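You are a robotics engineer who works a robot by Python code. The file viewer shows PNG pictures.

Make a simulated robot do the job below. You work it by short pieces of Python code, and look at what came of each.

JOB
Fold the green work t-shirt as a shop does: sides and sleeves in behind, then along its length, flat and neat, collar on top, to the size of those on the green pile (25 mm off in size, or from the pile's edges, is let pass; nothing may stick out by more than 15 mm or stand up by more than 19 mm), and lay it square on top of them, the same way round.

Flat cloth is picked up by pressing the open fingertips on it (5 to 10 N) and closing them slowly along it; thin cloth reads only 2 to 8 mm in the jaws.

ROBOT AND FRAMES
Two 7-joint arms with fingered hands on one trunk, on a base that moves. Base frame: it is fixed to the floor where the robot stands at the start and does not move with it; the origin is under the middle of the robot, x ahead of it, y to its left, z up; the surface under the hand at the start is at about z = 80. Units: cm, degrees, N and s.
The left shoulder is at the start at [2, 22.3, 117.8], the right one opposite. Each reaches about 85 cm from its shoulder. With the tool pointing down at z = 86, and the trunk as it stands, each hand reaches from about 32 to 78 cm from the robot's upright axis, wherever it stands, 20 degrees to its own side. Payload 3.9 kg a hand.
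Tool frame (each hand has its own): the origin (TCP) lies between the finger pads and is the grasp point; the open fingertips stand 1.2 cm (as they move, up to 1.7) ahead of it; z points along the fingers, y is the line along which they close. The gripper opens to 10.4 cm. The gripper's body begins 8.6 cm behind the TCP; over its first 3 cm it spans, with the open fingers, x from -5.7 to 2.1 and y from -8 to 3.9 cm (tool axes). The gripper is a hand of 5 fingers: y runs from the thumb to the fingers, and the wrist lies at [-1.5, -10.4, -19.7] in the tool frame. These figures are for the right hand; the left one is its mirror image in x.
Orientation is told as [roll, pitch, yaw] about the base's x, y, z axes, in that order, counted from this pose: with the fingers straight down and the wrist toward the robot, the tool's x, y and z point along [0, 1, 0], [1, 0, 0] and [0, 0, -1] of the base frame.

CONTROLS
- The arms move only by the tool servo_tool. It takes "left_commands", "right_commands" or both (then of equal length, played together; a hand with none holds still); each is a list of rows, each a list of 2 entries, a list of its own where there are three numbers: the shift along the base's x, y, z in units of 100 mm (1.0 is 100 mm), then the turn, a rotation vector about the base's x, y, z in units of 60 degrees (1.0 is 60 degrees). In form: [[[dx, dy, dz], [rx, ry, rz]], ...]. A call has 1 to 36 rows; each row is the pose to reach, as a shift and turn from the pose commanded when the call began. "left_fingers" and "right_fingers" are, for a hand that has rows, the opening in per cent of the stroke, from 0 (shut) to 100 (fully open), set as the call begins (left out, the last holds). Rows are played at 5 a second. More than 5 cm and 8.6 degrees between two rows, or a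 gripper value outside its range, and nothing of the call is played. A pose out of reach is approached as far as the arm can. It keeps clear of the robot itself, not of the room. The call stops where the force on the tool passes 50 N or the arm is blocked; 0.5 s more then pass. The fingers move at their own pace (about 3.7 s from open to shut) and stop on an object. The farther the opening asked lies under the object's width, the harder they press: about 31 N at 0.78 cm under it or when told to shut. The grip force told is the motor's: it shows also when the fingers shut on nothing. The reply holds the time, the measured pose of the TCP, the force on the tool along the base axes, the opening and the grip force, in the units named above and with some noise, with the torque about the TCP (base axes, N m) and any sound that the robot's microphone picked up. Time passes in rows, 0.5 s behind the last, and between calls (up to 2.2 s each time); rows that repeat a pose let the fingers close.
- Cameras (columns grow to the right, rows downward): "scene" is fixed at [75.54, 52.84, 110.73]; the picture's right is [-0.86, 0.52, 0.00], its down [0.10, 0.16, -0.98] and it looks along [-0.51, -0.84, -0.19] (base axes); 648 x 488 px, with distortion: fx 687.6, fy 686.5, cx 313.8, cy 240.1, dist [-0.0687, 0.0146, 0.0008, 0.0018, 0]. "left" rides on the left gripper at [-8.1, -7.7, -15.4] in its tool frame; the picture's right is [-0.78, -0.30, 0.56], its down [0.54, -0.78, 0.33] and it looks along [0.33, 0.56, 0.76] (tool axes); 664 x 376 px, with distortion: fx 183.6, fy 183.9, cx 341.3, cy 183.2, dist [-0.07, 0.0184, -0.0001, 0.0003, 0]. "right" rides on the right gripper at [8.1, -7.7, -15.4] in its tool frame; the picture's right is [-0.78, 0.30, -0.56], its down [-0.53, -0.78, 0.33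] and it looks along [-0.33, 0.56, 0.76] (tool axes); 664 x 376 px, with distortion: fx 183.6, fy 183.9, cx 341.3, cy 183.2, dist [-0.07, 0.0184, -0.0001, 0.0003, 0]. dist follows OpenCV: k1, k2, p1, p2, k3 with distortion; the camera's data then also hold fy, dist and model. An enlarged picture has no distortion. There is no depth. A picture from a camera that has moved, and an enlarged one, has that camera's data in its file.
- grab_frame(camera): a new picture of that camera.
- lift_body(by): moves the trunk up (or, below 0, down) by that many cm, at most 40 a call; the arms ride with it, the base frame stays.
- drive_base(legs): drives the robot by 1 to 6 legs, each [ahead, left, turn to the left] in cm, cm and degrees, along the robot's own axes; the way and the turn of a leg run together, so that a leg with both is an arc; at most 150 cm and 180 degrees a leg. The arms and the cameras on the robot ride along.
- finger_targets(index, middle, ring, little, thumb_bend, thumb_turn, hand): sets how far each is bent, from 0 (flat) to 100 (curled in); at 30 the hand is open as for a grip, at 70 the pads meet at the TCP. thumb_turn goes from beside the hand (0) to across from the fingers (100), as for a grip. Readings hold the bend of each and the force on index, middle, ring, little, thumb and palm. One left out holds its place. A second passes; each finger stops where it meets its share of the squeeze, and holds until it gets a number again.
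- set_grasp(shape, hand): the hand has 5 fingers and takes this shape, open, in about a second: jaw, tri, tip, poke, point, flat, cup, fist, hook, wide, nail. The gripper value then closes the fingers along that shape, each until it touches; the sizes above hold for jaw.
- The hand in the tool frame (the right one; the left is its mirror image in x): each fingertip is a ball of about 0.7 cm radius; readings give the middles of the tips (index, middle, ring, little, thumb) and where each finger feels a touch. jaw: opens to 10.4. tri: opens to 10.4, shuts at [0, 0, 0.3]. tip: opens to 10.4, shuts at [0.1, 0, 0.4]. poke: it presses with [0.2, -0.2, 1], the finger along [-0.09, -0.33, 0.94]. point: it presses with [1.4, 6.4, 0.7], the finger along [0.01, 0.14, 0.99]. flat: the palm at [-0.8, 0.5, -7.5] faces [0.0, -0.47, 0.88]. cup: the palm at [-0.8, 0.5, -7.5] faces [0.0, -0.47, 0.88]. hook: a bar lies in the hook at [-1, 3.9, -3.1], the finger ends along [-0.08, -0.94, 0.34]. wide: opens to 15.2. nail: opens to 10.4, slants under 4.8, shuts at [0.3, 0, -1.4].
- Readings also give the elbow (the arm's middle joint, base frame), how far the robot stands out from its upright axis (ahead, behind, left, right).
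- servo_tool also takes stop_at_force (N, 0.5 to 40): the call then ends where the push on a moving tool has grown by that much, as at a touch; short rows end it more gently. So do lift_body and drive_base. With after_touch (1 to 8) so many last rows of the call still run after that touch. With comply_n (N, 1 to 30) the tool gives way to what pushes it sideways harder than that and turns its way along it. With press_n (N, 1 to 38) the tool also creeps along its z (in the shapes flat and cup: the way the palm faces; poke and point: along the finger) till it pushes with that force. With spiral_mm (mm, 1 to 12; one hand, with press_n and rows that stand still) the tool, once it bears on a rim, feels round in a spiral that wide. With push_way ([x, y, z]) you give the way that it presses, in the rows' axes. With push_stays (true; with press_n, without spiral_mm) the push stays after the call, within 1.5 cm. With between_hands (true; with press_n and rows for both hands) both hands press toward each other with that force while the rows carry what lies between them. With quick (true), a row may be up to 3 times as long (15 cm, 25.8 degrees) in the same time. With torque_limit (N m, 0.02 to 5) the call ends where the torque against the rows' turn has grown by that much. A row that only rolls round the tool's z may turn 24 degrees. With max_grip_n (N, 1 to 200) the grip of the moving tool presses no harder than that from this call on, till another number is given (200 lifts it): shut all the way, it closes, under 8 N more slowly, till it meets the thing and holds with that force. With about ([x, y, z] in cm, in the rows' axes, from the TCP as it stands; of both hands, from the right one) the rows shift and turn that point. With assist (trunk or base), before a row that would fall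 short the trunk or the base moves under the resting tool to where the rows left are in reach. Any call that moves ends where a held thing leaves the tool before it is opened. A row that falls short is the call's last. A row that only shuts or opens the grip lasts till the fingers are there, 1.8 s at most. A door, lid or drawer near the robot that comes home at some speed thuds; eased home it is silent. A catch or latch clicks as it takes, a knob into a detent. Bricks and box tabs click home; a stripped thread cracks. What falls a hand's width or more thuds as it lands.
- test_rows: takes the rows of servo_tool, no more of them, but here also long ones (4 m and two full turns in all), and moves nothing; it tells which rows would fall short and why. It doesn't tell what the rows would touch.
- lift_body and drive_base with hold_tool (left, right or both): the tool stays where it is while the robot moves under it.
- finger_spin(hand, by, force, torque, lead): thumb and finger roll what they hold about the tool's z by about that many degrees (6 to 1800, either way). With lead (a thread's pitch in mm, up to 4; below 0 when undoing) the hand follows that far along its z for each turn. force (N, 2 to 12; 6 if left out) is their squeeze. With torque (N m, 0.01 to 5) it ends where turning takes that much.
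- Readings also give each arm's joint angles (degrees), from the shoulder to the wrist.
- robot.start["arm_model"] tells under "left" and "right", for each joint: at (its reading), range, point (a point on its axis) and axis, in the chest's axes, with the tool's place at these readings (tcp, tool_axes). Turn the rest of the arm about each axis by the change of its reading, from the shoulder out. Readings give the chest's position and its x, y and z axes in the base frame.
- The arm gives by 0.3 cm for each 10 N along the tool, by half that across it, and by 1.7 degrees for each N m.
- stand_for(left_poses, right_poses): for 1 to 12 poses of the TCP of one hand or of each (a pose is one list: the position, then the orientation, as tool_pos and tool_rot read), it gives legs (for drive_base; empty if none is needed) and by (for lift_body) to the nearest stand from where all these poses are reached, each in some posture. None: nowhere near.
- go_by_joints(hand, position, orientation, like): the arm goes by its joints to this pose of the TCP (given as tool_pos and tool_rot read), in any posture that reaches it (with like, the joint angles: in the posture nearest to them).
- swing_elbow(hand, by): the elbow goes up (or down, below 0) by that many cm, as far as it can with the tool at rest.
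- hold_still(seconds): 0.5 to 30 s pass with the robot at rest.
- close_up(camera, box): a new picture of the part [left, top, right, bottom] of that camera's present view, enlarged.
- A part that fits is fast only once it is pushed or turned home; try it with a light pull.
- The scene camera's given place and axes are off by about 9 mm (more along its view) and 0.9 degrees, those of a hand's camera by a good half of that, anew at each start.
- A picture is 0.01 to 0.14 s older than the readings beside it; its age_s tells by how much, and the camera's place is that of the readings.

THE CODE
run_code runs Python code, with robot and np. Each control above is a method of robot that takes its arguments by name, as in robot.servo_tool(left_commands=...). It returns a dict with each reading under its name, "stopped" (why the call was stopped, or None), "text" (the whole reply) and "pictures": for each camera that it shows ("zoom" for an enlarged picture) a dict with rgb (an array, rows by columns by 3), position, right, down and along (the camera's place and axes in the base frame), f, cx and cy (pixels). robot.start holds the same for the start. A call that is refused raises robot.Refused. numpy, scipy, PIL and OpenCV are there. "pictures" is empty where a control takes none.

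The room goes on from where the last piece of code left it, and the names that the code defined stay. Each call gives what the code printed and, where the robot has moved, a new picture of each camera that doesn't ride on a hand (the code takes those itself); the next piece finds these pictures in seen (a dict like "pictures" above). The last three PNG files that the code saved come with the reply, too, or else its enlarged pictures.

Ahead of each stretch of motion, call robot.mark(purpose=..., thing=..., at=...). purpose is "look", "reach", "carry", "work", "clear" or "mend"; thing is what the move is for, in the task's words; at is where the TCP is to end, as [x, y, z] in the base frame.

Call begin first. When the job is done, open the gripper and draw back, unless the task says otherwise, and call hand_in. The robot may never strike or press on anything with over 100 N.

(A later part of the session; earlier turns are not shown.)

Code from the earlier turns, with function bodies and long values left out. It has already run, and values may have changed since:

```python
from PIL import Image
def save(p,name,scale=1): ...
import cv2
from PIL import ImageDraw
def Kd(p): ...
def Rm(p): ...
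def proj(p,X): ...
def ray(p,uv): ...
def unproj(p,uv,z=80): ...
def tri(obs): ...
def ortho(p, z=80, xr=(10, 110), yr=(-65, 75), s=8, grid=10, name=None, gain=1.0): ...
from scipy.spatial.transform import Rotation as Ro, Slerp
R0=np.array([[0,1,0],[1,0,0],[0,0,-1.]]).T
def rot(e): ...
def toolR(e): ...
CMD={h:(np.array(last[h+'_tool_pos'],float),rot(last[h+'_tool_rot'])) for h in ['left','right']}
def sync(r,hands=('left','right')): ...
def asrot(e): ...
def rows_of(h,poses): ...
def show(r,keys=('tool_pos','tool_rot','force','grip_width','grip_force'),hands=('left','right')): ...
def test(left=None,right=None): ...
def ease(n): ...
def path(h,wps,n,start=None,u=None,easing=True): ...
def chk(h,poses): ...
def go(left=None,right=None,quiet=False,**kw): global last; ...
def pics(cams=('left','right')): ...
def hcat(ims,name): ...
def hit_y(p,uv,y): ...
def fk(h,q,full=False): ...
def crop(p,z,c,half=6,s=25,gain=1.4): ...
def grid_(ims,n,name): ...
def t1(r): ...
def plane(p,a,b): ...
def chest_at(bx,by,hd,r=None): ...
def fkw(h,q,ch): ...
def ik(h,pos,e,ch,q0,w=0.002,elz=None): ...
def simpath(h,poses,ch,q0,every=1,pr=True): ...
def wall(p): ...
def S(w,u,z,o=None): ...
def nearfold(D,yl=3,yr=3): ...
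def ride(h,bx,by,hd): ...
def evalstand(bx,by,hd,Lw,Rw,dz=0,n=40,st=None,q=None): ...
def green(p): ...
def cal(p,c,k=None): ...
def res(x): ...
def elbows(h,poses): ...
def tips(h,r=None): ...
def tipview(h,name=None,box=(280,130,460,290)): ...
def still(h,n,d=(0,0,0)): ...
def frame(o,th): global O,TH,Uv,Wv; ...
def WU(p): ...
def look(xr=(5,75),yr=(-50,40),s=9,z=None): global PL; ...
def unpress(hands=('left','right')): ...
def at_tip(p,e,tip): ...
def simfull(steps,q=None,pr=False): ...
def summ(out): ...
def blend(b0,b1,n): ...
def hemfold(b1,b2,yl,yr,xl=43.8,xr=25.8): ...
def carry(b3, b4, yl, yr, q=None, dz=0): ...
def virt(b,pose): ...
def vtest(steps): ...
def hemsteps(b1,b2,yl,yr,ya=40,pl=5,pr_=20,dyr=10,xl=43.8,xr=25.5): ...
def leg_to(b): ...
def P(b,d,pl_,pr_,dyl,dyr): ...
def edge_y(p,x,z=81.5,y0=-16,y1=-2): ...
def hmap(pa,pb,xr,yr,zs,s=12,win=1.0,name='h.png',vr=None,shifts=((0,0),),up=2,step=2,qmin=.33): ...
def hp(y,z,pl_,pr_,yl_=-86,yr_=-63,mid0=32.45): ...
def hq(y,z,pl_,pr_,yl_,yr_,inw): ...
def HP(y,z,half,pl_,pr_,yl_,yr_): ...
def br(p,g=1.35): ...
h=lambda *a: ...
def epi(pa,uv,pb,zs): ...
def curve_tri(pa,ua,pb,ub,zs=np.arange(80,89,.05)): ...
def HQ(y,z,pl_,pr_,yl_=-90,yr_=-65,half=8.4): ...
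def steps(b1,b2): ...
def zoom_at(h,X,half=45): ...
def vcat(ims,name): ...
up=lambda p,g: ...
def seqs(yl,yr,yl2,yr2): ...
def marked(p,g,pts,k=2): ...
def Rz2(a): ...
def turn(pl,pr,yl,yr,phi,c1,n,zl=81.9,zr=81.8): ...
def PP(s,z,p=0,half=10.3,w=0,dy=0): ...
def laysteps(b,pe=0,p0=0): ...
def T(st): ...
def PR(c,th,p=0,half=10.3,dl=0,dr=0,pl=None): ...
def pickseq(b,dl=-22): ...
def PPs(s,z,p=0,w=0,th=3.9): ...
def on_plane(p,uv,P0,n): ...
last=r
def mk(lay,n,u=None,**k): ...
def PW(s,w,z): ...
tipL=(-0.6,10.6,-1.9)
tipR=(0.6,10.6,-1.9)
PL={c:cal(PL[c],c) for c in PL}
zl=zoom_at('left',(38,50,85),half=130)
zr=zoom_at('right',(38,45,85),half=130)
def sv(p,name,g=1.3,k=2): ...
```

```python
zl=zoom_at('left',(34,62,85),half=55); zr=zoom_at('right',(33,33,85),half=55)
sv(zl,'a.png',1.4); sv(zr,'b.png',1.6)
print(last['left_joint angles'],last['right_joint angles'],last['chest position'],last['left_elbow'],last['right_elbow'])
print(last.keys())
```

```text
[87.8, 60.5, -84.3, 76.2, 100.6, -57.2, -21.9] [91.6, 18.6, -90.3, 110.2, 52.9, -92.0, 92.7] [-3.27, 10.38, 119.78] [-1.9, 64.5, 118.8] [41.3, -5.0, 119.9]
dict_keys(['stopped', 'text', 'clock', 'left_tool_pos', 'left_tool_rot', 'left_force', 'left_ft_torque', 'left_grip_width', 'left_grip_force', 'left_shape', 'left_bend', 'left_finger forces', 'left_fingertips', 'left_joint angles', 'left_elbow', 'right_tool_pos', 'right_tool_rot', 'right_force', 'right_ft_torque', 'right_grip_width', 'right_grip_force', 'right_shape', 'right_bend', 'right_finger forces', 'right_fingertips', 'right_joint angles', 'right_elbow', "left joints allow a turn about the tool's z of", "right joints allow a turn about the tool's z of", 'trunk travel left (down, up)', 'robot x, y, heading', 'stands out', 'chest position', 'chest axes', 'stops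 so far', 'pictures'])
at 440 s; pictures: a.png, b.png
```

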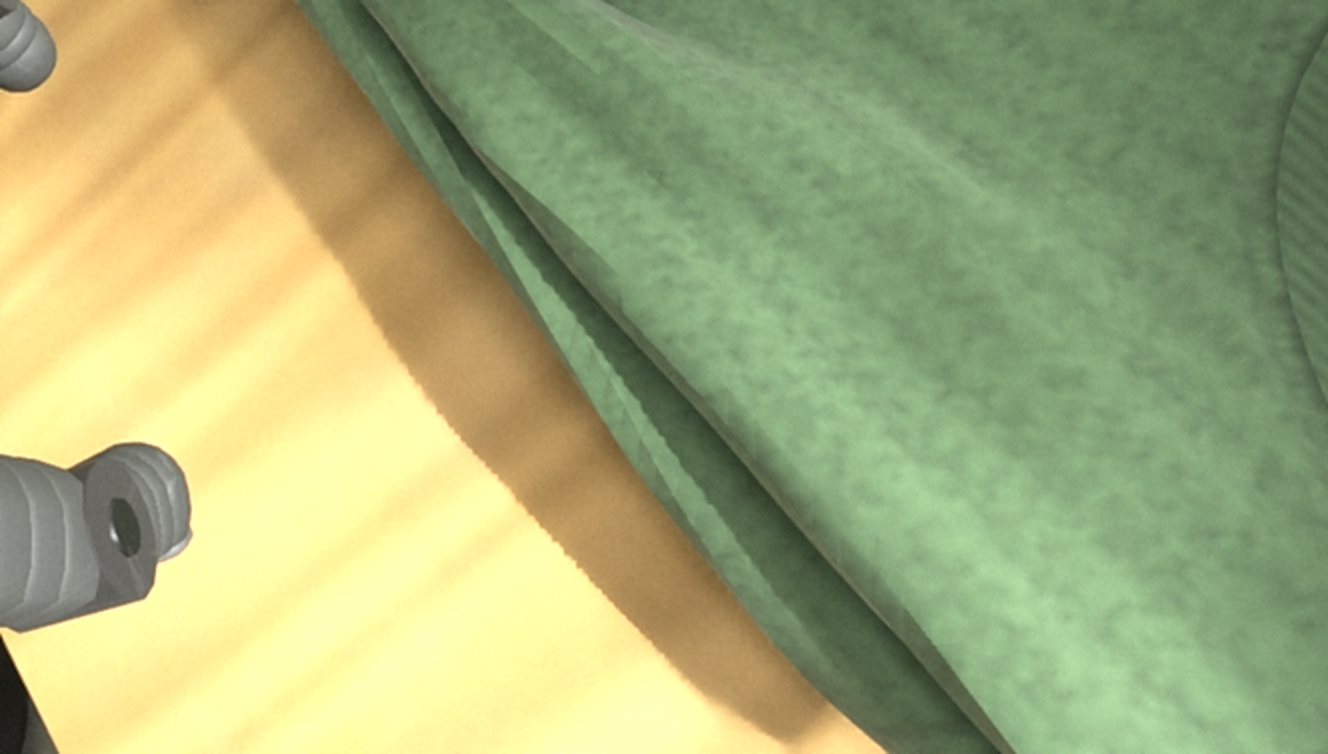

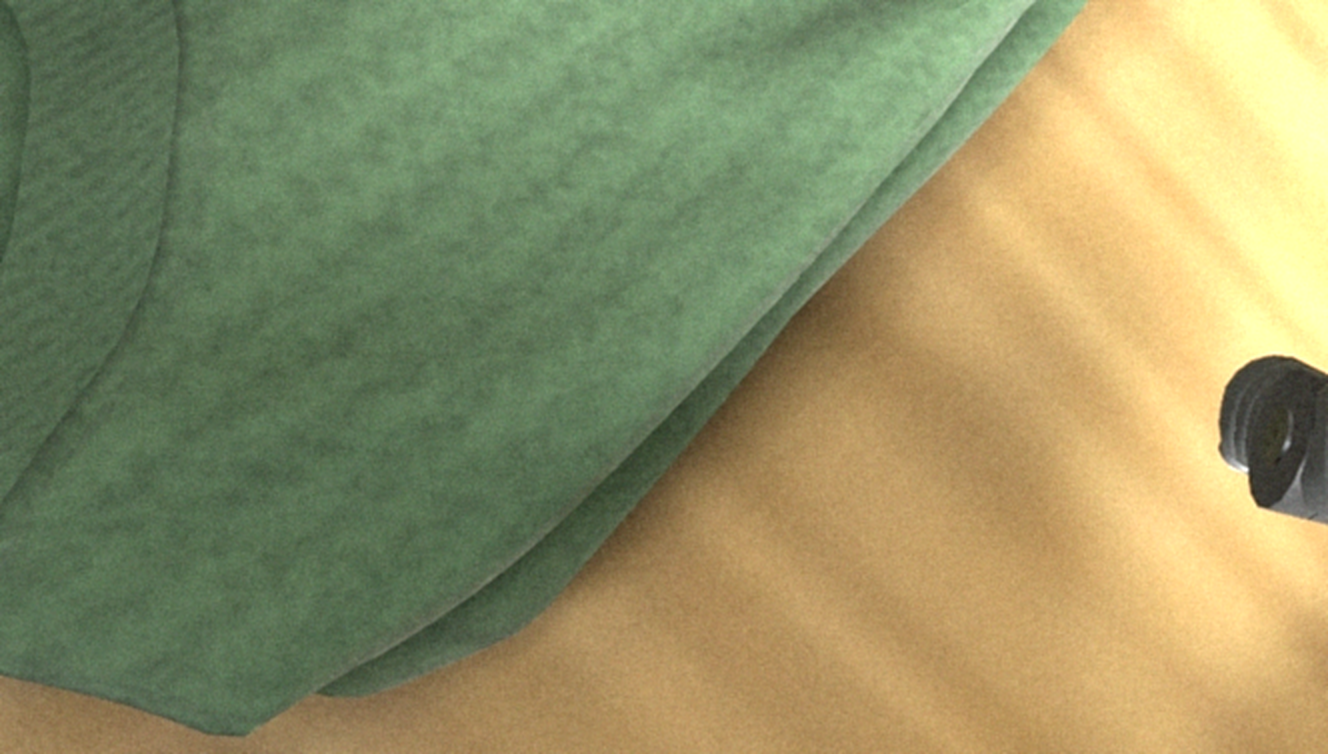

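```python
for uv in [(635,705),(570,575),(530,610),(450,670),(600,585),(640,560)]:
    print(uv,[unproj(PL['left'],[(uv[0]/2,uv[1]/2)],z)[0].round(0).tolist() for z in (0,40,70,90)])
TF={'left':np.array([-0.6,10.6,-1.9]),'right':np.array([0.6,10.6,-1.9])}
for yaw in (-30,-35,-40,-45):
  for pit in (-18,-14):
    e=(0,pit,yaw)
    a=at_tip((30,64,90),e,TF['left']); b=at_tip((30,63,84),e,TF['left']); c=at_tip((30,54,84.7),e,TF['left'])
    P=path('left',[a],12)+path('left',[b],4,start=a)+path('left',[c],6,start=b)
    print(yaw,pit,test(left=P)['text'][:160]); elbows('left',P)
print([ (j['range']) for j in robot.start['arm_model']['left']['joints']] if 'joints' in robot.start['arm_model']['left'] else robot.start['arm_model']['left'])
```

```text
(635, 705) [[33.0, 171.0, 0.0], [32.0, 133.0, 40.0], [30.0, 104.0, 70.0], [30.0, 85.0, 90.0]]
(570, 575) [[84.0, 183.0, 0.0], [64.0, 141.0, 40.0], [50.0, 109.0, 70.0], [41.0, 87.0, 90.0]]
(530, 610) [[83.0, 212.0, 0.0], [64.0, 159.0, 40.0], [50.0, 120.0, 70.0], [40.0, 93.0, 90.0]]
(450, 670) [[87.0, 278.0, 0.0], [67.0, 202.0, 40.0], [51.0, 146.0, 70.0], [41.0, 108.0, 90.0]]
(600, 585) [[72.0, 170.0, 0.0], [57.0, 132.0, 40.0], [46.0, 103.0, 70.0], [38.0, 84.0, 90.0]]
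(640, 560) [[70.0, 148.0, 0.0], [56.0, 117.0, 40.0], [45.0, 95.0, 70.0], [38.0, 79.0, 90.0]]
-30 -18 every row is in reach
left fingertips at the last pose, as now bent (base frame): [[25.0, 56.9, 80.3], [25.8, 58.4, 80.3], [26.6, 59.8, 80.7], [27.2, 61.1, 81.9
left err 0.00 min wall 122.1 min elbow z 111.5 end elbow [-14.8  64.1 113.5] q [  41.   79.  -78.   92.  160.  -29. -104.]
-30 -14 every row is in reach
left fingertips at the last pose, as now bent (base frame): [[24.7, 57.0, 80.7], [25.6, 58.5, 80.7], [26.4, 59.9, 81.1], [27.0, 61.2, 82.3
left err 0.00 min wall 122.4 min elbow z 112.6 end elbow [-14.8  64.3 114.4] q [ 47.  80. -82.  94. 149. -28. -92.]
-35 -18 every row is in reach
left fingertips at the last pose, as now bent (base frame): [[25.2, 57.3, 80.3], [26.2, 58.7, 80.3], [27.1, 60.0, 80.7], [27.8, 61.4, 81.9
left err 0.00 min wall 121.9 min elbow z 110.3 end elbow [-13.7  64.1 112.6] q [  42.   76.  -76.   86.  156.  -37. -103.]
-35 -14 every row is in reach
left fingertips at the last pose, as now bent (base frame): [[25.0, 57.5, 80.7], [26.0, 58.9, 80.7], [26.9, 60.2, 81.1], [27.7, 61.5, 82.3
left err 0.00 min wall 122.2 min elbow z 111.5 end elbow [-13.7  64.3 113.6] q [ 47.  77. -80.  89. 147. -35. -94.]
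-40 -18 every row is in reach
left fingertips at the last pose, as now bent (base frame): [[25.5, 57.7, 80.3], [26.6, 59.0, 80.3], [27.6, 60.3, 80.7], [28.4, 61.5, 81.9
left err 0.00 min wall 121.4 min elbow z 109.2 end elbow [-12.4  64.1 111.6] q [  43.   73.  -74.   81.  152.  -44. -102.]
-40 -14 every row is in reach
left fingertips at the last pose, as now bent (base frame): [[25.3, 57.9, 80.7], [26.4, 59.2, 80.7], [27.4, 60.4, 81.1], [28.3, 61.6, 82.3
left err 0.00 min wall 121.9 min elbow z 110.4 end elbow [-12.5  64.3 112.6] q [ 47.  75. -77.  84. 145. -43. -95.]
-45 -18 every row is in reach
left fingertips at the last pose, as now bent (base frame): [[25.9, 58.1, 80.3], [27.1, 59.3, 80.3], [28.2, 60.4, 80.7], [29.1, 61.6, 81.9
left err 0.00 min wall 120.8 min elbow z 108.1 end elbow [-10.9  63.9 110.5] q [  44.   70.  -72.   75.  149.  -52. -103.]
-45 -14 every row is in reach
left fingertips at the last pose, as now bent (base frame): [[25.7, 58.3, 80.7], [26.9, 59.5, 80.7], [28.0, 60.6, 81.1], [29.0, 61.7, 82.3
left err 0.00 min wall 121.3 min elbow z 109.3 end elbow [-11.   64.2 111.6] q [ 48.  72. -75.  78. 143. -50. -97.]
{'at': [81.82, 41.11, -60.81, 111.98, 56.59, -97.1, 59.61], 'range': [[-66.0, 170.0], [-23.0, 147.0], [-147.0, 147.0], [2.0, 144.0], [-164.0, 164.0], [-115.0, 115.0], [-172.0, 172.0]], 'point': [[3.87, 15.4, 0.05], [3.87, 22.35, 0.05], [11.2, 28.81, -1.0], [29.58, 42.58, -2.64], [34.46, 35.02, 1.46], [40.86, 17.42, 9.94], [44.33, 17.42, 5.67]], 'axis': [[0.0, -1.0, 0.0004], [0.1412, 0.0004, 0.99], [-0.7459, -0.6574, 0.1067], [0.1941, -0.3678, -0.9094], [-0.3116, 0.8559, -0.4127], [-0.6696, -0.5059, -0.5437], [-0.6305, 0.0004, 0.7762]], 'slides': [False, False, False, False, False, False, False], 'tcp': [52.02, 15.91, -9.39], 'tool_axes': [[0.0002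, 1.0, -0.0003], [0.9993, -0.0002, 0.0365], [0.0365, -0.0003, -0.9993]]}
at 440 s; pictures: scene
```

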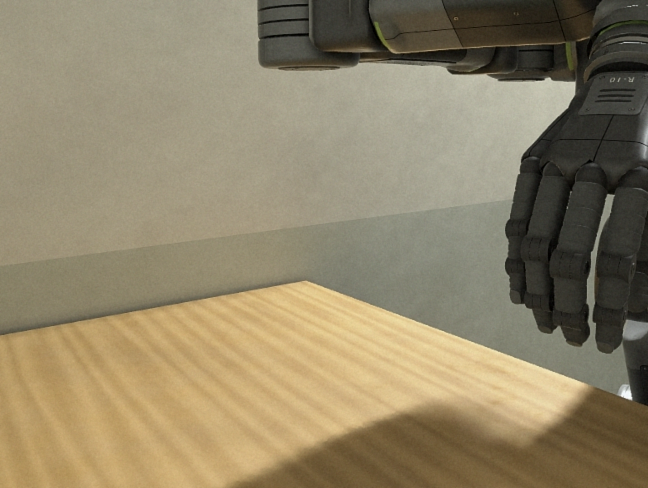

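```python
found=[]
def walk(n,o,d=0):
    if isinstance(o,dict):
        if 'rgb' in o and 'position' in o: found.append((n,o)); return
        if d<3:
            for k,v in o.items(): walk(n+'/'+str(k),v,d+1)
    elif isinstance(o,(list,tuple)) and d<3 and len(o)<50:
        for i,v in enumerate(o): walk(n+'/%d'%i,v,d+1)
for n,o in list(globals().items()):
    if n in('found',) : continue
    walk(n,o)
walk('start',robot.start)
good=[]
for n,p in found:
    try:
        X=np.array([(9,80,93)]);c=(X-np.asarray(p['position']))@Rm(p).T
        if c[0,2]<=0 or np.hypot(c[0,0],c[0,1])/c[0,2]>2.3: continue
        u,v=proj(p,X)[0]
        if 0<u<p['rgb'].shape[1] and 0<v<p['rgb'].shape[0]: good.append((n,p)); print(n,np.round(p['position']),round(u),round(v))
    except Exception as e: pass
print(len(found))
```

```text
P1/left [ 30.  -3. 106.] 236 105
P3/left [  6.  55. 128.] 337 291
P4/left [  8.   1. 111.] 127 363
135
at 440 s; pictures: none, as the robot has not moved
```

```python
ims=[]
for n,p in good:
    I=Image.fromarray((p['rgb']*1.2).clip(0,255).astype(np.uint8));D=ImageDraw.Draw(I)
    for q in proj(p,[(9,80,93),(0,70,105),(30,63,85)]):
        if np.isfinite(q).all(): D.ellipse([q[0]-3,q[1]-3,q[0]+3,q[1]+3],fill='red')
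    ims.append(I)
hcat(ims[:2],'a.png')
```

```text
at 440 s; pictures: a.png
```

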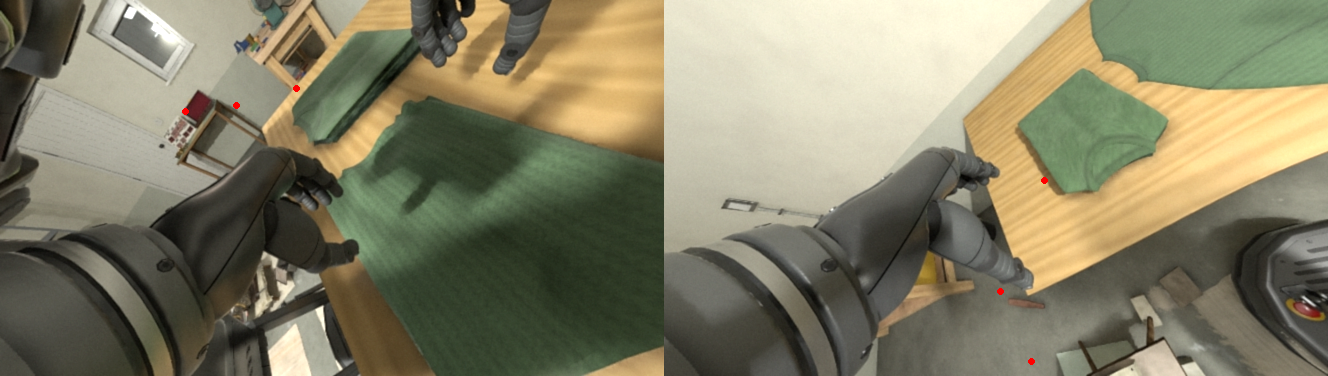

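```python
for (n,p),nm in zip(good[1:],('a.png','b.png')):
    I=Image.fromarray((p['rgb']*1.3).clip(0,255).astype(np.uint8)).resize((1328,752),Image.LANCZOS);D=ImageDraw.Draw(I)
    for q in proj(p,[(9,80,93),(0,70,105),(-13,64,111)])*2:
        if np.isfinite(q).all(): D.ellipse([q[0]-3,q[1]-3,q[0]+3,q[1]+3],fill='red')
    I.save(nm)
p=good[1][1]
for uv in [(395,350),(480,317),(500,338),(530,372),(475,297)]:
    print(uv,[unproj(p,[uv],z)[0].round(0).tolist() for z in (0,40,70,100)])
```

```text
(395, 350) [[-23.0, 117.0, -0.0], [-14.0, 98.0, 40.0], [-7.0, 83.0, 70.0], [-1.0, 69.0, 100.0]]
(480, 317) [[-19.0, 66.0, -0.0], [-11.0, 63.0, 40.0], [-6.0, 60.0, 70.0], [0.0, 58.0, 100.0]]
(500, 338) [[-28.0, 63.0, -0.0], [-18.0, 61.0, 40.0], [-10.0, 59.0, 70.0], [-2.0, 57.0, 100.0]]
(530, 372) [[-40.0, 60.0, -0.0], [-26.0, 59.0, 40.0], [-15.0, 57.0, 70.0], [-4.0, 56.0, 100.0]]
(475, 297) [[-11.0, 63.0, -0.0], [-6.0, 61.0, 40.0], [-2.0, 59.0, 70.0], [2.0, 57.0, 100.0]]
at 440 s; pictures: a.png, b.png
```

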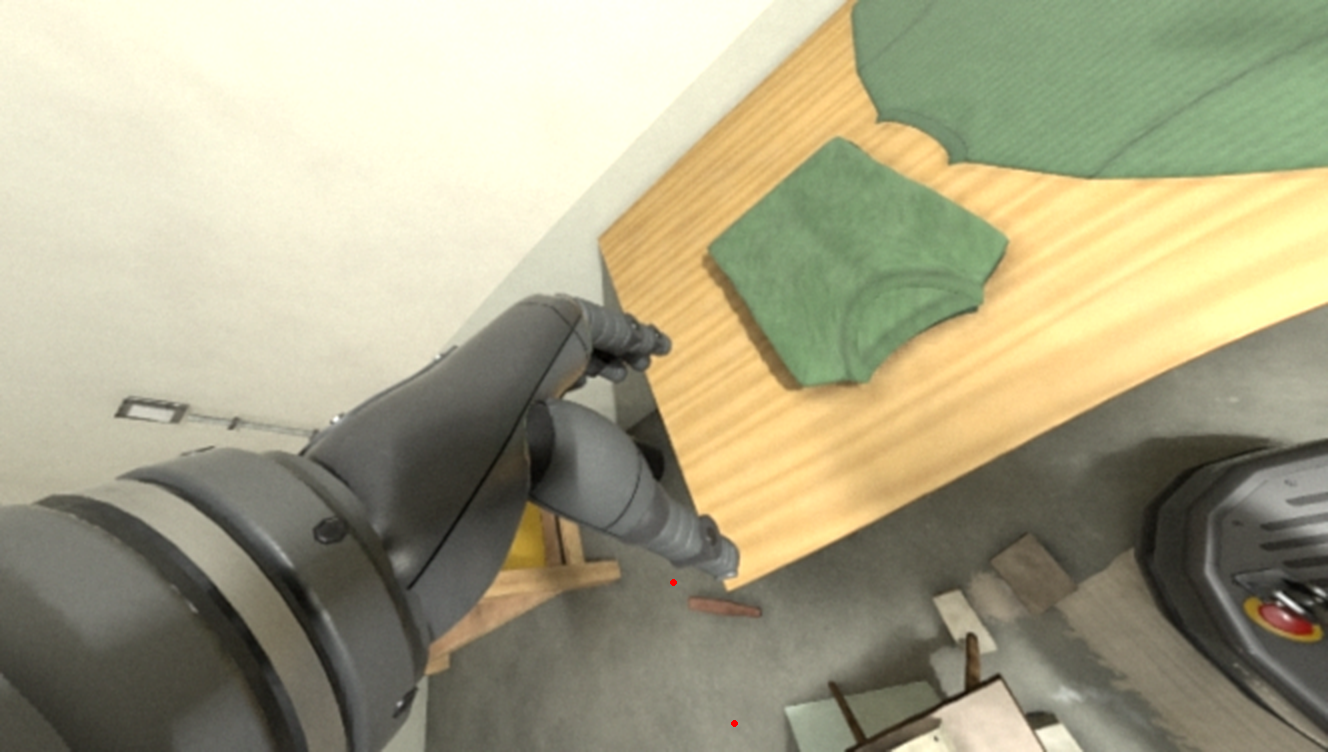

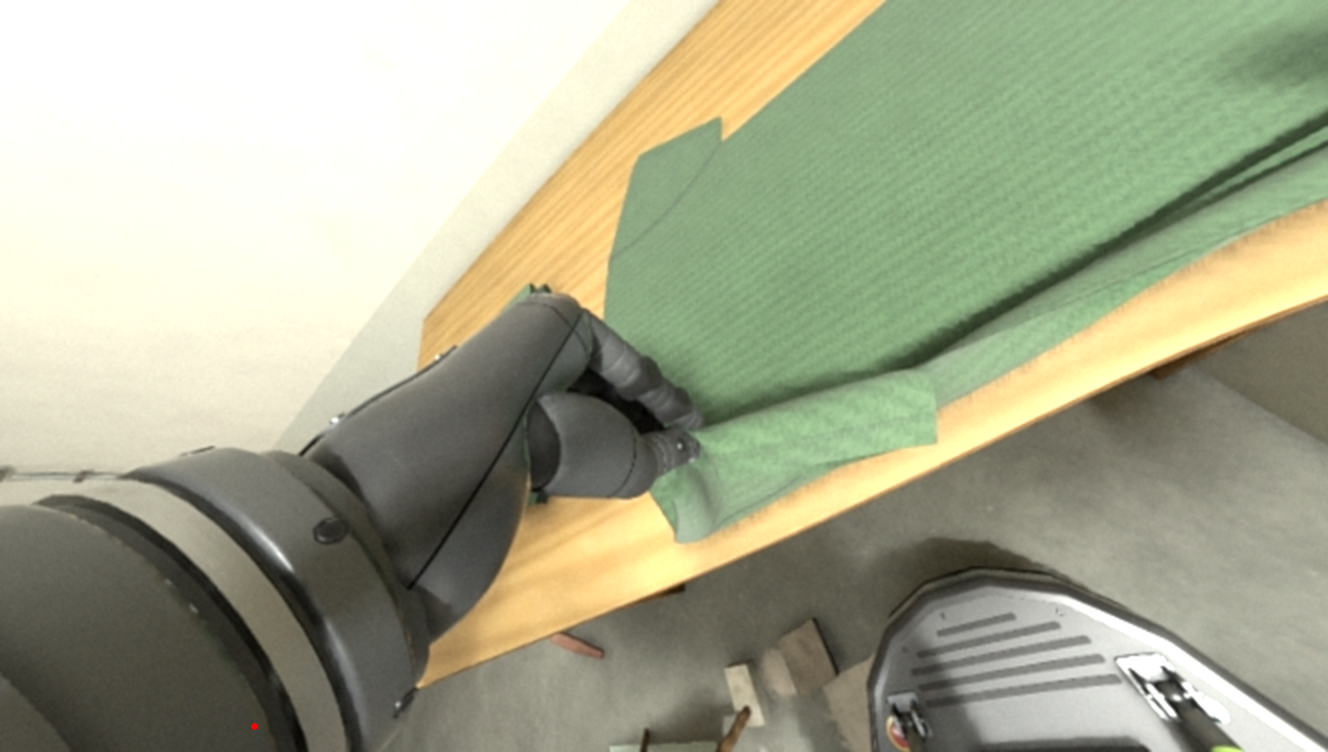

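```python
g2=[]
for n,p in found:
    try:
        for X in ([(-18,64,100)],[(-20,64,70)]):
            X=np.array(X);c=(X-np.asarray(p['position']))@Rm(p).T
            if c[0,2]<=0 or np.hypot(c[0,0],c[0,1])/c[0,2]>2.5: continue
            u,v=proj(p,X)[0]
            if 0<u<p['rgb'].shape[1] and 0<v<p['rgb'].shape[0]: g2.append((n,p)); print(n,X,np.round(p['position']),round(u),round(v)); break
    except Exception as e: pass
ims=[]
for n,p in g2[:2]:
    I=Image.fromarray((p['rgb']*1.3).clip(0,255).astype(np.uint8)).resize((1328,752),Image.LANCZOS);D=ImageDraw.Draw(I)
    for q in proj(p,[(-19,63,0),(-18,61,40),(-18,64,70),(-18,64,100),(-13,64,111)])*2:
        if np.isfinite(q).all(): D.ellipse([q[0]-3,q[1]-3,q[0]+3,q[1]+3],fill='red')
    ims.append(I)
for I,nm in zip(ims,('a.png','b.png')): I.save(nm)
```

```text
P1/left [[-18  64 100]] [ 30.  -3. 106.] 171 168
at 440 s; pictures: a.png
```

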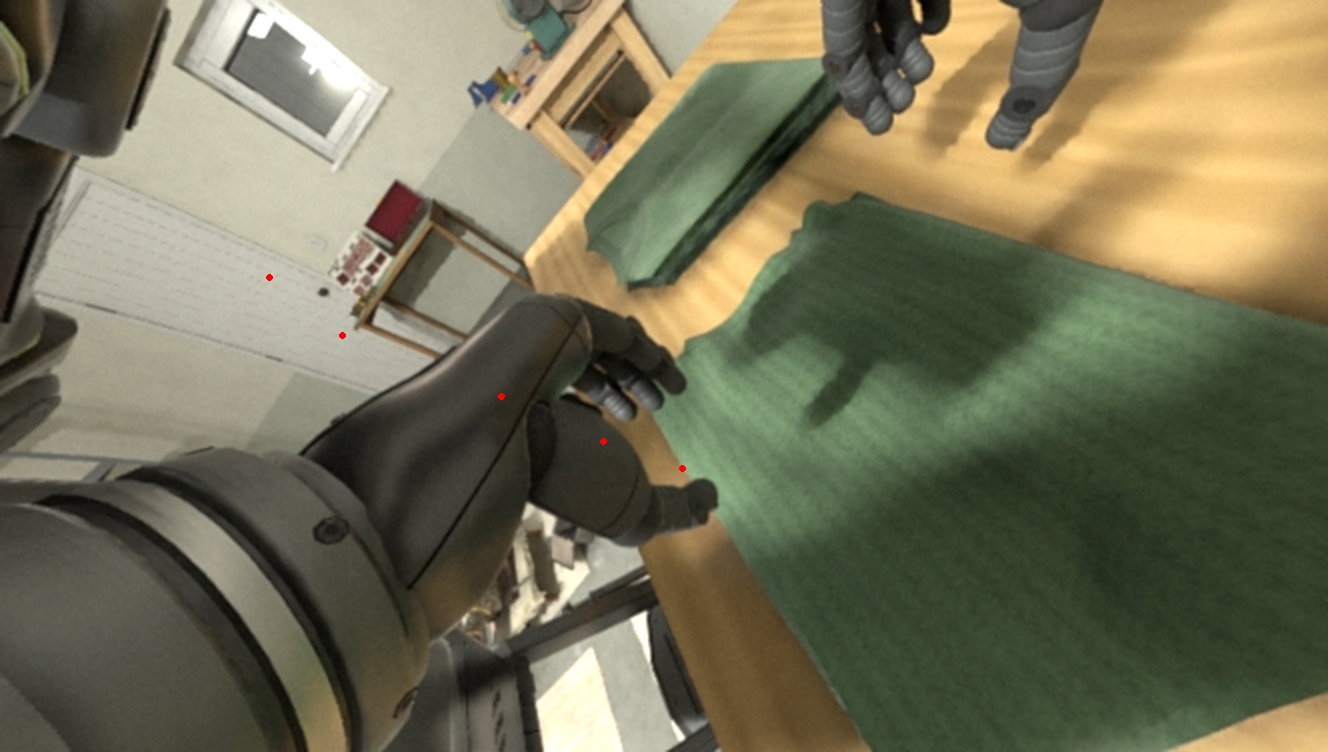

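```python
robot.mark(purpose='mend',thing='green work t-shirt',at=[23,70,90])
r=robot.set_grasp(shape='flat',hand='left'); last=r
r=robot.set_grasp(shape='flat',hand='right'); last=r
print(r['text'])
```

```text
clock: 441.3
left_tool_pos: [37.91, 66.63, 99.93]
left_tool_rot: [-0.1, 0.0, -11.7]
left_force: [-0.1, -0.3, -0.2]
left_ft_torque: [0.04, -0.04, 0.02]
left_grip_width: 9.6
left_grip_force: 0.1
left_shape: flat
left_bend: [1.0, 1.0, 0.0, 2.0, 32.0, 0.0]
left_finger forces: [0.0, 0.1, 0.0, 0.1, 0.0, 0.0]
left_fingertips: [[-1.19, 9.61, -2.5], [1.02, 10.52, -1.91], [3.16, 9.71, -2.31], [5.34, 7.35, -3.27], [-4.19, 5.52, -4.71]]
left_joint angles: [87.8, 60.5, -84.3, 76.2, 100.6, -57.2, -21.9]
left_elbow: [-1.9, 64.5, 118.8]
right_tool_pos: [40.43, 28.71, 99.85]
right_tool_rot: [-0.4, -0.1, 20.4]
right_force: [0.4, -0.7, 0.5]
right_ft_torque: [0.09, 0.07, 0.03]
right_grip_width: 9.6
right_grip_force: 0.1
right_shape: flat
right_bend: [2.0, 4.0, 7.0, 4.0, 34.0, 18.0]
right_finger forces: [0.1, 0.0, 0.1, 0.0, 0.0, 0.0]
right_fingertips: [[1.21, 9.4, -2.17], [-0.98, 10.03, -1.26], [-3.21, 9.13, -1.68], [-5.37, 7.3, -3.42], [4.8, 5.23, -4.59]]
right_joint angles: [91.6, 18.5, -90.3, 110.1, 52.9, -92.0, 92.7]
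right_elbow: [41.3, -5.0, 119.8]
trunk travel left (down, up): [-31.3, 7.9]
robot x, y, heading: [-1.19, 11.2, 22.0]
stands out: [68.0, 36.0, 56.0, 36.0]
chest position: [-3.26, 10.39, 119.79]
chest axes: [[0.9262, 0.3761, -0.0258], [-0.3762, 0.9265, -0.0017], [0.0233, 0.0113, 0.9997]]
stops so far: 2
at 441 s; pictures: scene
```

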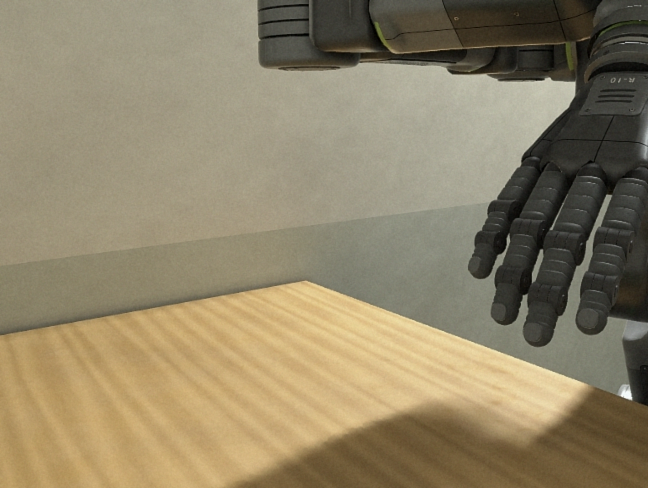

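```python
IX={'left':np.array([-1.19,9.61,-2.5]),'right':np.array([1.19,9.61,-2.5])}
eL=(0,-19,-40)
a=at_tip((31,64.6,87.5),eL,IX['left'])
print(a)
m=(CMD['left'][0]*.45+a[0]*.55+[0,1.5,2.5],(0,-10,-27))
P=path('left',[m,a],13)
print(test(left=P)['text'][:200])
for p,e in P:
    T_=p+np.array(last['left_fingertips'])@(asrot(e).as_matrix()@R0).T
    print(T_[0].round(1),T_[:,2].min().round(1),T_[4].round(1))
```

```text
(array([25.42780455, 70.82906183, 82.0074936 ]), (0, -19, -40))
every row is in reach
left fingertips at the last pose, as now bent (base frame): [[30.9, 64.6, 87.4], [33.2, 65.7, 87.1], [33.9, 67.9, 87.2], [33.3, 71.2, 87.4], [25.5, 65.2, 88.2]]
[ 46.3  63.8 102. ] 101.5 [ 41.5  61.8 104.2]
[ 45.1  64.2 101.4] 100.8 [ 40.3  62.4 103.5]
[ 43.8  64.6 100.6] 100.0 [ 38.8  63.  102.5]
[42.3 65.  99.6] 99.1 [ 37.2  63.7 101.4]
[40.6 65.3 98.4] 97.9 [ 35.5  64.2 100.1]
[39.  65.3 97.1] 96.6 [33.7 64.6 98.6]
[37.4 65.2 95.6] 95.2 [32.1 64.7 97. ]
[35.9 65.1 94. ] 93.6 [30.5 64.8 95.3]
[34.6 65.  92.4] 92.1 [29.2 65.  93.6]
[33.4 64.8 90.9] 90.6 [28.  65.1 91.9]
[32.4 64.8 89.6] 89.3 [26.9 65.1 90.5]
[31.6 64.7 88.4] 88.1 [26.1 65.2 89.2]
[31.  64.6 87.5] 87.2 [25.6 65.3 88.3]
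at 441 s; pictures: scene
```

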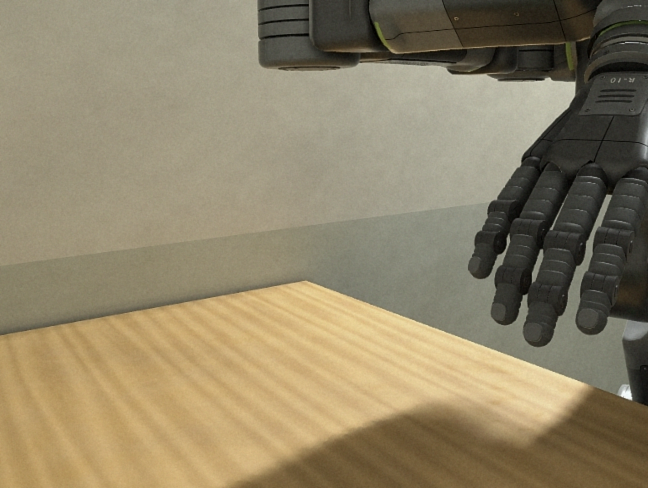

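```python
def flatR(yaw,pit,roll):
    d=np.array([np.cos(np.radians(yaw)),np.sin(np.radians(yaw)),0])
    return Ro.from_rotvec(np.radians(roll)*d)*asrot((0,pit,yaw))
eL=flatR(-40,-19,4)
a=at_tip((31,64.6,87.3),eL,IX['left'])
m=(CMD['left'][0]*.45+a[0]*.55+[0,1.5,2.5],(0,-10,-27))
robot.mark(purpose='mend',thing='green work t-shirt',at=a[0].round(1).tolist())
r=go(left=path('left',[m,a],13),stop_at_force=None) if False else go(left=path('left',[m,a],13))
print(tips('left').round(1))
PL=pics(); PL={c:cal(PL[c],c) for c in PL}
sv(PL['left'],'a.png')
z1=zoom_at('left',(28,60,85),half=60); sv(z1,'b.png',1.4); print(z1['position'])
```

```text
t 444.4 stopped None
  left {'tool_pos': [25.57, 71.13, 81.82], 'tool_rot': [4.2, -19.0, -41.3], 'force': [-0.2, -0.2, -0.2], 'grip_width': 9.6, 'grip_force': 0.0}
  right {'tool_pos': [40.42, 28.7, 99.84], 'tool_rot': [-0.4, -0.1, 20.4], 'force': [0.2, -0.6, 0.4], 'grip_width': 9.6, 'grip_force': 0.1}
[[30.9 64.6 87.2]
 [33.1 65.6 87.1]
 [33.8 67.9 87.4]
 [33.3 71.2 87.7]
 [25.7 65.2 87.9]]
[10.40609954 72.34669467 92.96632931]
at 444 s; pictures: scene, a.png, b.png
```

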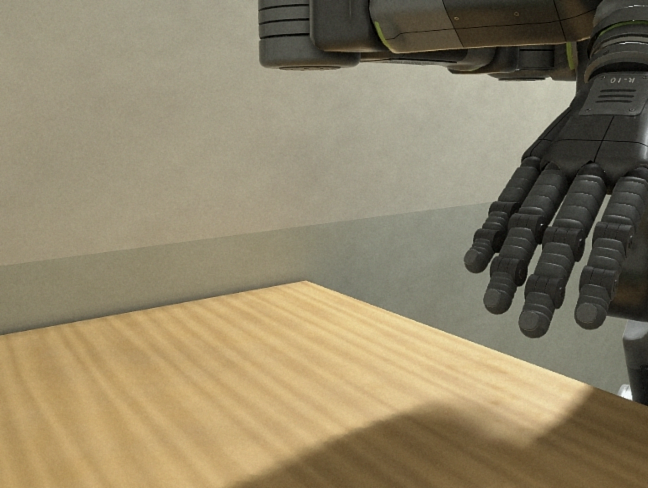

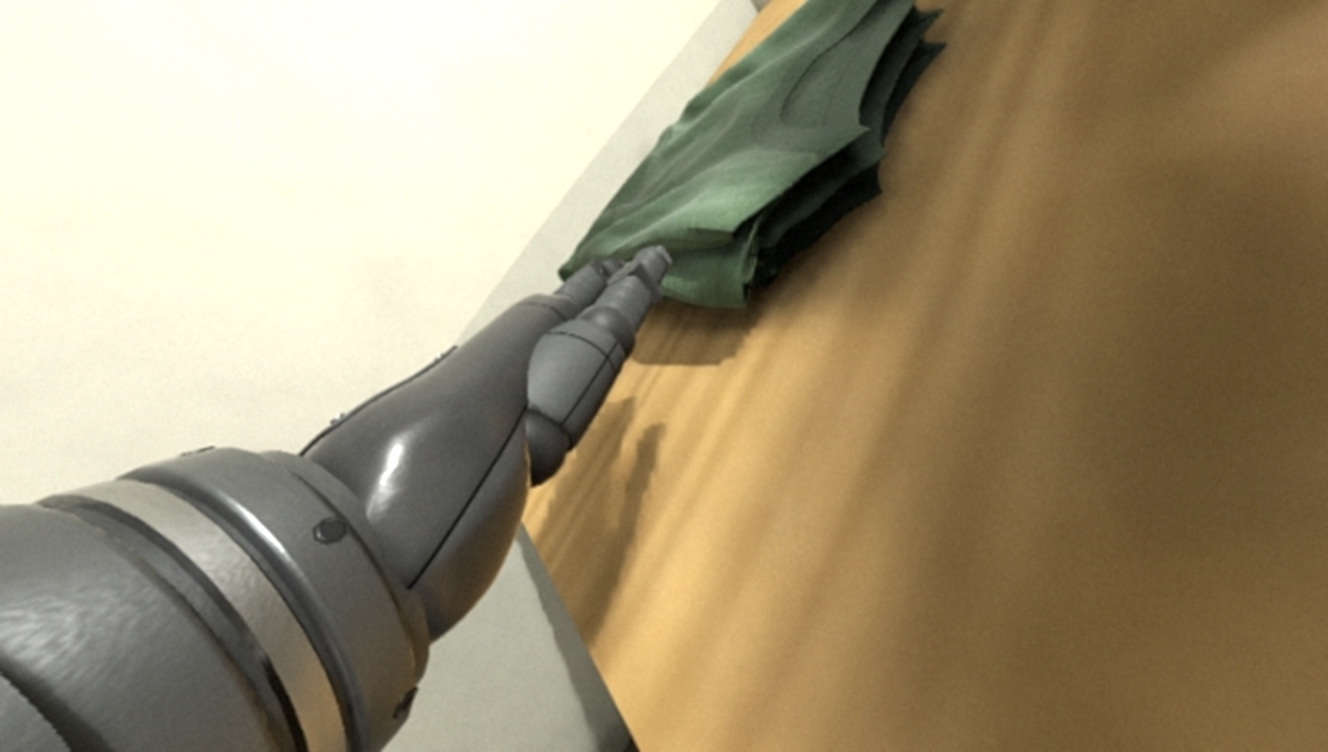

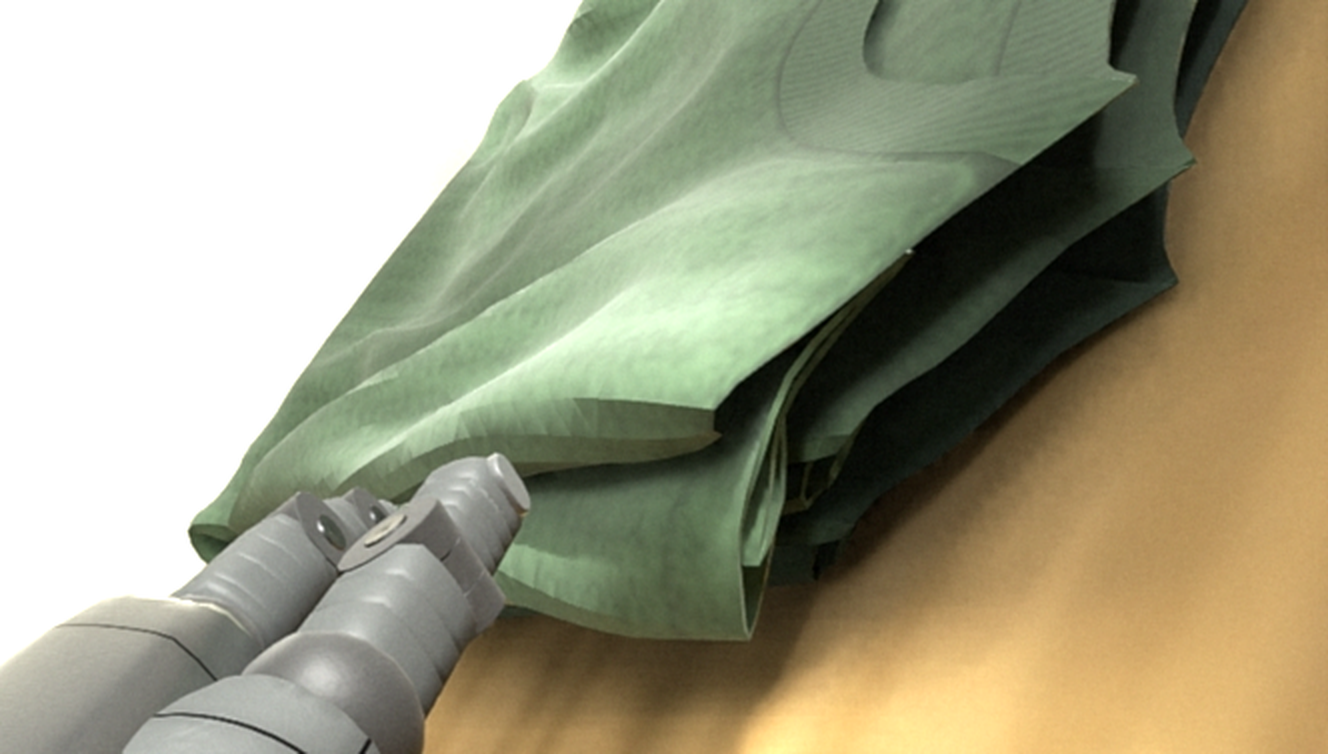

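```python
def tri_rays(L):
    A=np.zeros((3,3));b=np.zeros(3);Ms=[]
    for o,v in L:
        v=np.array(v,float)/np.linalg.norm(v);M=np.eye(3)-np.outer(v,v);A+=M;b+=M@o;Ms.append((M,o))
    X=np.linalg.solve(A,b);return X.round(2),[round(float(np.linalg.norm(M@(X-o))),2) for M,o in Ms]
o0=np.array([28.58,60.44,115.07])
for nm,X0,uv in [('lower corner',(25.6,63.2,85),(750,638)),('upper corner',(24.4,61.6,85),(716,420)),('collar',(21.2,54.7,85),(1136,80))]:
    print(nm,tri_rays([(o0,np.array(X0)-o0),(z1['position'],ray(z1,np.array(uv)/2)[0])]))
def upright(p,X,w=1200,hh=700,f=None,fov=50,name=None,g=1.4,marks=()):
    o=np.array(p['position']);a=np.array(X,float)-o;a/=np.linalg.norm(a);rt=np.cross(a,[0,0,1]);rt/=np.linalg.norm(rt);dn=np.cross(a,rt)
    f=f or w/2/np.tan(np.radians(fov/2))
    U,V=np.meshgrid((np.arange(w)-w/2)/f,(np.arange(hh)-hh/2)/f)
    Xs=o+30*(a+U[...,None]*rt+V[...,None]*dn)
    uv=np.nan_to_num(proj(p,Xs.reshape(-1,3)),nan=-1e4).astype(np.float32)
    im=cv2.remap(p['rgb'],uv[:,0].reshape(hh,w),uv[:,1].reshape(hh,w),cv2.INTER_CUBIC)
    q=dict(rgb=im,position=o,right=rt,down=dn,along=a,f=f,cx=w/2,cy=hh/2)
    I=Image.fromarray((255*(im/255.*g).clip(0,1)**0.8).astype(np.uint8));D=ImageDraw.Draw(I)
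    for M,c in marks:
        M=np.array(M,float).reshape(-1,3);cc=(M-o)@np.array([rt,dn,a]).T;pp=cc[:,:2]/cc[:,2:]*f+[w/2,hh/2]
        if len(pp)>1:D.line([tuple(x) for x in pp],fill=c)
        else:D.ellipse([pp[0,0]-2,pp[0,1]-2,pp[0,0]+2,pp[0,1]+2],fill=c)
    if name:I.save(name)
    return q,I
PILE=[(56.2,62.3,83.3),(24.5,60,83.3),(21.8,53.4,83.3)]
PILE0=[(56.2,62.3,80),(24.5,60,80),(21.8,53.4,80)]
q1,I=upright(z1,(27,59,84.5),fov=55,name='a.png',marks=[(PILE,'red'),(PILE0,'blue')])
```

```text
lower corner (array([25.39, 63.6 , 82.08]), [0.15, 0.15])
upper corner (array([24.56, 61.71, 85.46]), [0.16, 0.16])
collar (array([21.  , 54.54, 84.13]), [0.01, 0.01])
at 444 s; pictures: a.png
```

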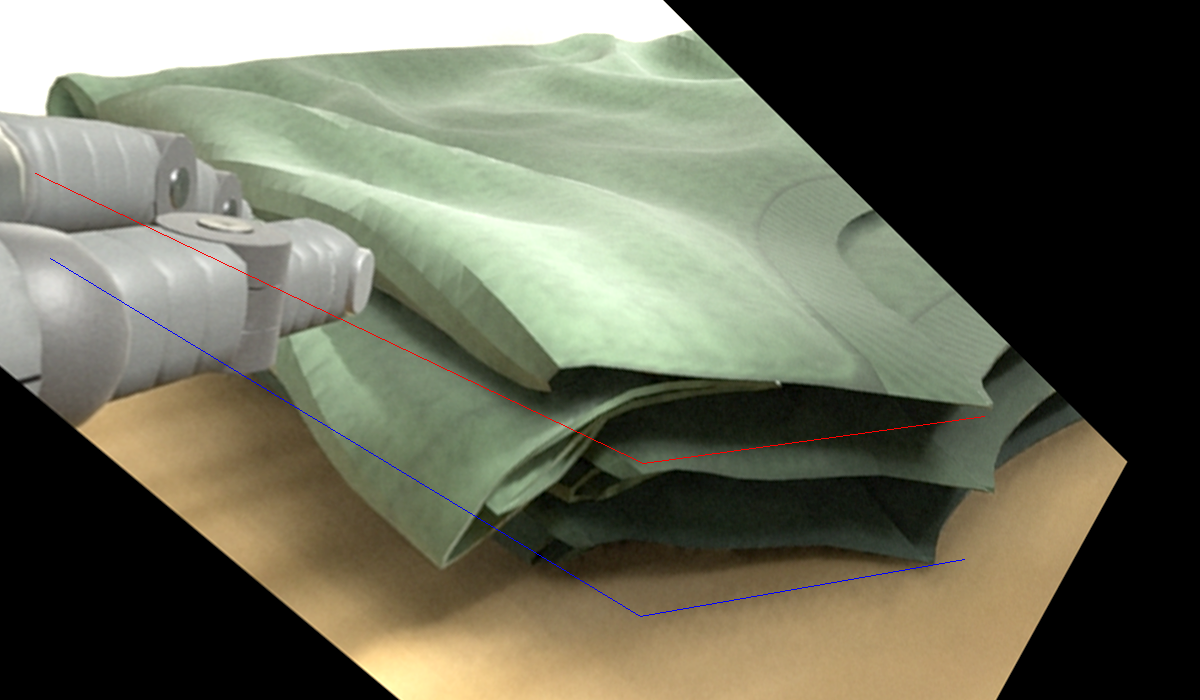

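```python
z2=zoom_at('left',(25,60,84),half=31)
q2,I=upright(z2,(25,59.7,84),fov=30,name='a.png',g=1.8)
def ray_q(q,uv):
    v=q['along']+(uv[0]-q['cx'])/q['f']*q['right']+(uv[1]-q['cy'])/q['f']*q['down'];return v/np.linalg.norm(v)
def onx(q,uv,x):
    v=ray_q(q,uv);return (q['position']+v*(x-q['position'][0])/v[0]).round(1)
for uv in [(778,383),(600,415),(490,510),(570,495),(535,560)]:
    print(uv,[onx(q1,uv,x).tolist() for x in (23,24,25,26,27)])
```

```text
(778, 383) [[23.0, 58.2, 84.9], [24.0, 57.1, 84.3], [25.0, 55.9, 83.6], [26.0, 54.8, 83.0], [27.0, 53.7, 82.4]]
(600, 415) [[23.0, 62.2, 85.5], [24.0, 61.4, 84.9], [25.0, 60.6, 84.3], [26.0, 59.8, 83.7], [27.0, 59.0, 83.1]]
(490, 510) [[23.0, 64.3, 84.5], [24.0, 63.7, 83.9], [25.0, 63.0, 83.2], [26.0, 62.4, 82.5], [27.0, 61.7, 81.8]]
(570, 495) [[23.0, 62.8, 84.3], [24.0, 62.1, 83.6], [25.0, 61.3, 82.9], [26.0, 60.5, 82.2], [27.0, 59.8, 81.5]]
(535, 560) [[23.0, 63.5, 83.4], [24.0, 62.8, 82.6], [25.0, 62.1, 81.8], [26.0, 61.4, 81.1], [27.0, 60.7, 80.3]]
at 444 s; pictures: a.png
```

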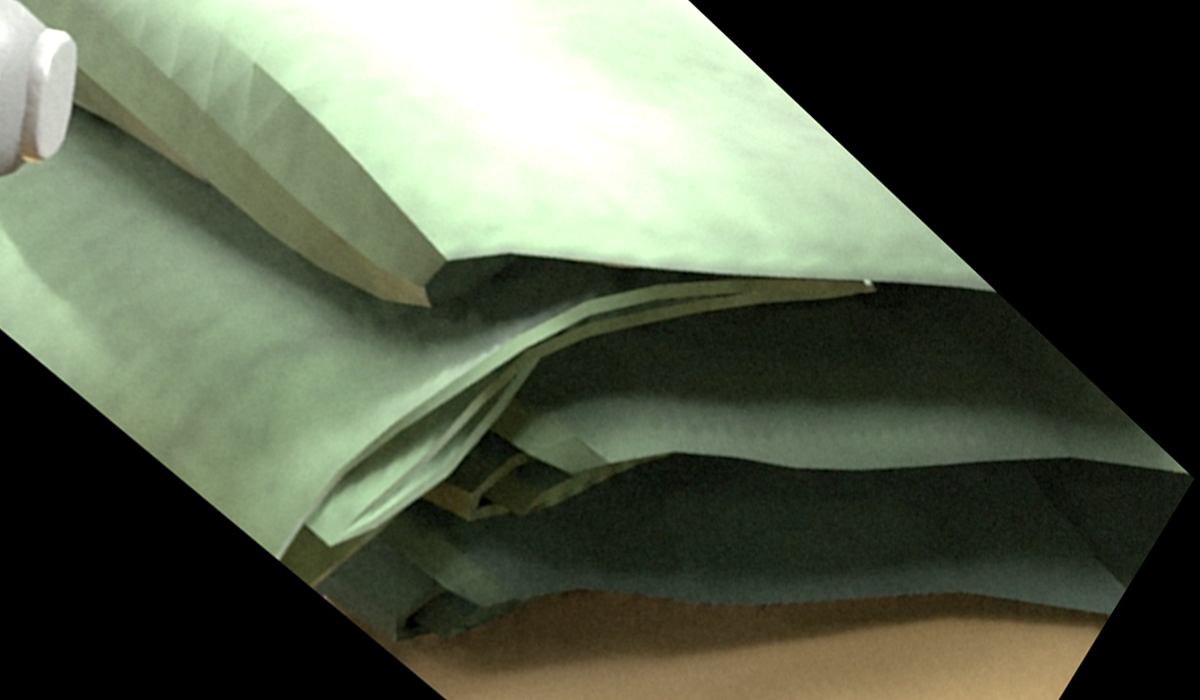

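```python
r=robot.finger_targets(thumb_bend=0,hand='left'); last=r
print(r['left_fingertips'],r['left_bend'],r['left_shape']); print(tips('left').round(1))
z1=zoom_at('left',(26,60,85),half=60)
q1,I=upright(z1,(26,60,84.5),fov=55,name='a.png')
```

```text
[[-1.19, 9.61, -2.5], [1.02, 10.52, -1.91], [3.16, 9.71, -2.31], [5.33, 7.4, -3.34], [-10.51, -1.37, -7.35]] [1.0, 1.0, 0.0, 2.0, 33.0, 9.0] fingers
[[30.9 64.6 87.2]
 [33.2 65.7 87.1]
 [33.8 67.9 87.4]
 [33.3 71.1 87.8]
 [15.7 65.1 87.6]]
at 446 s; pictures: scene, a.png
```

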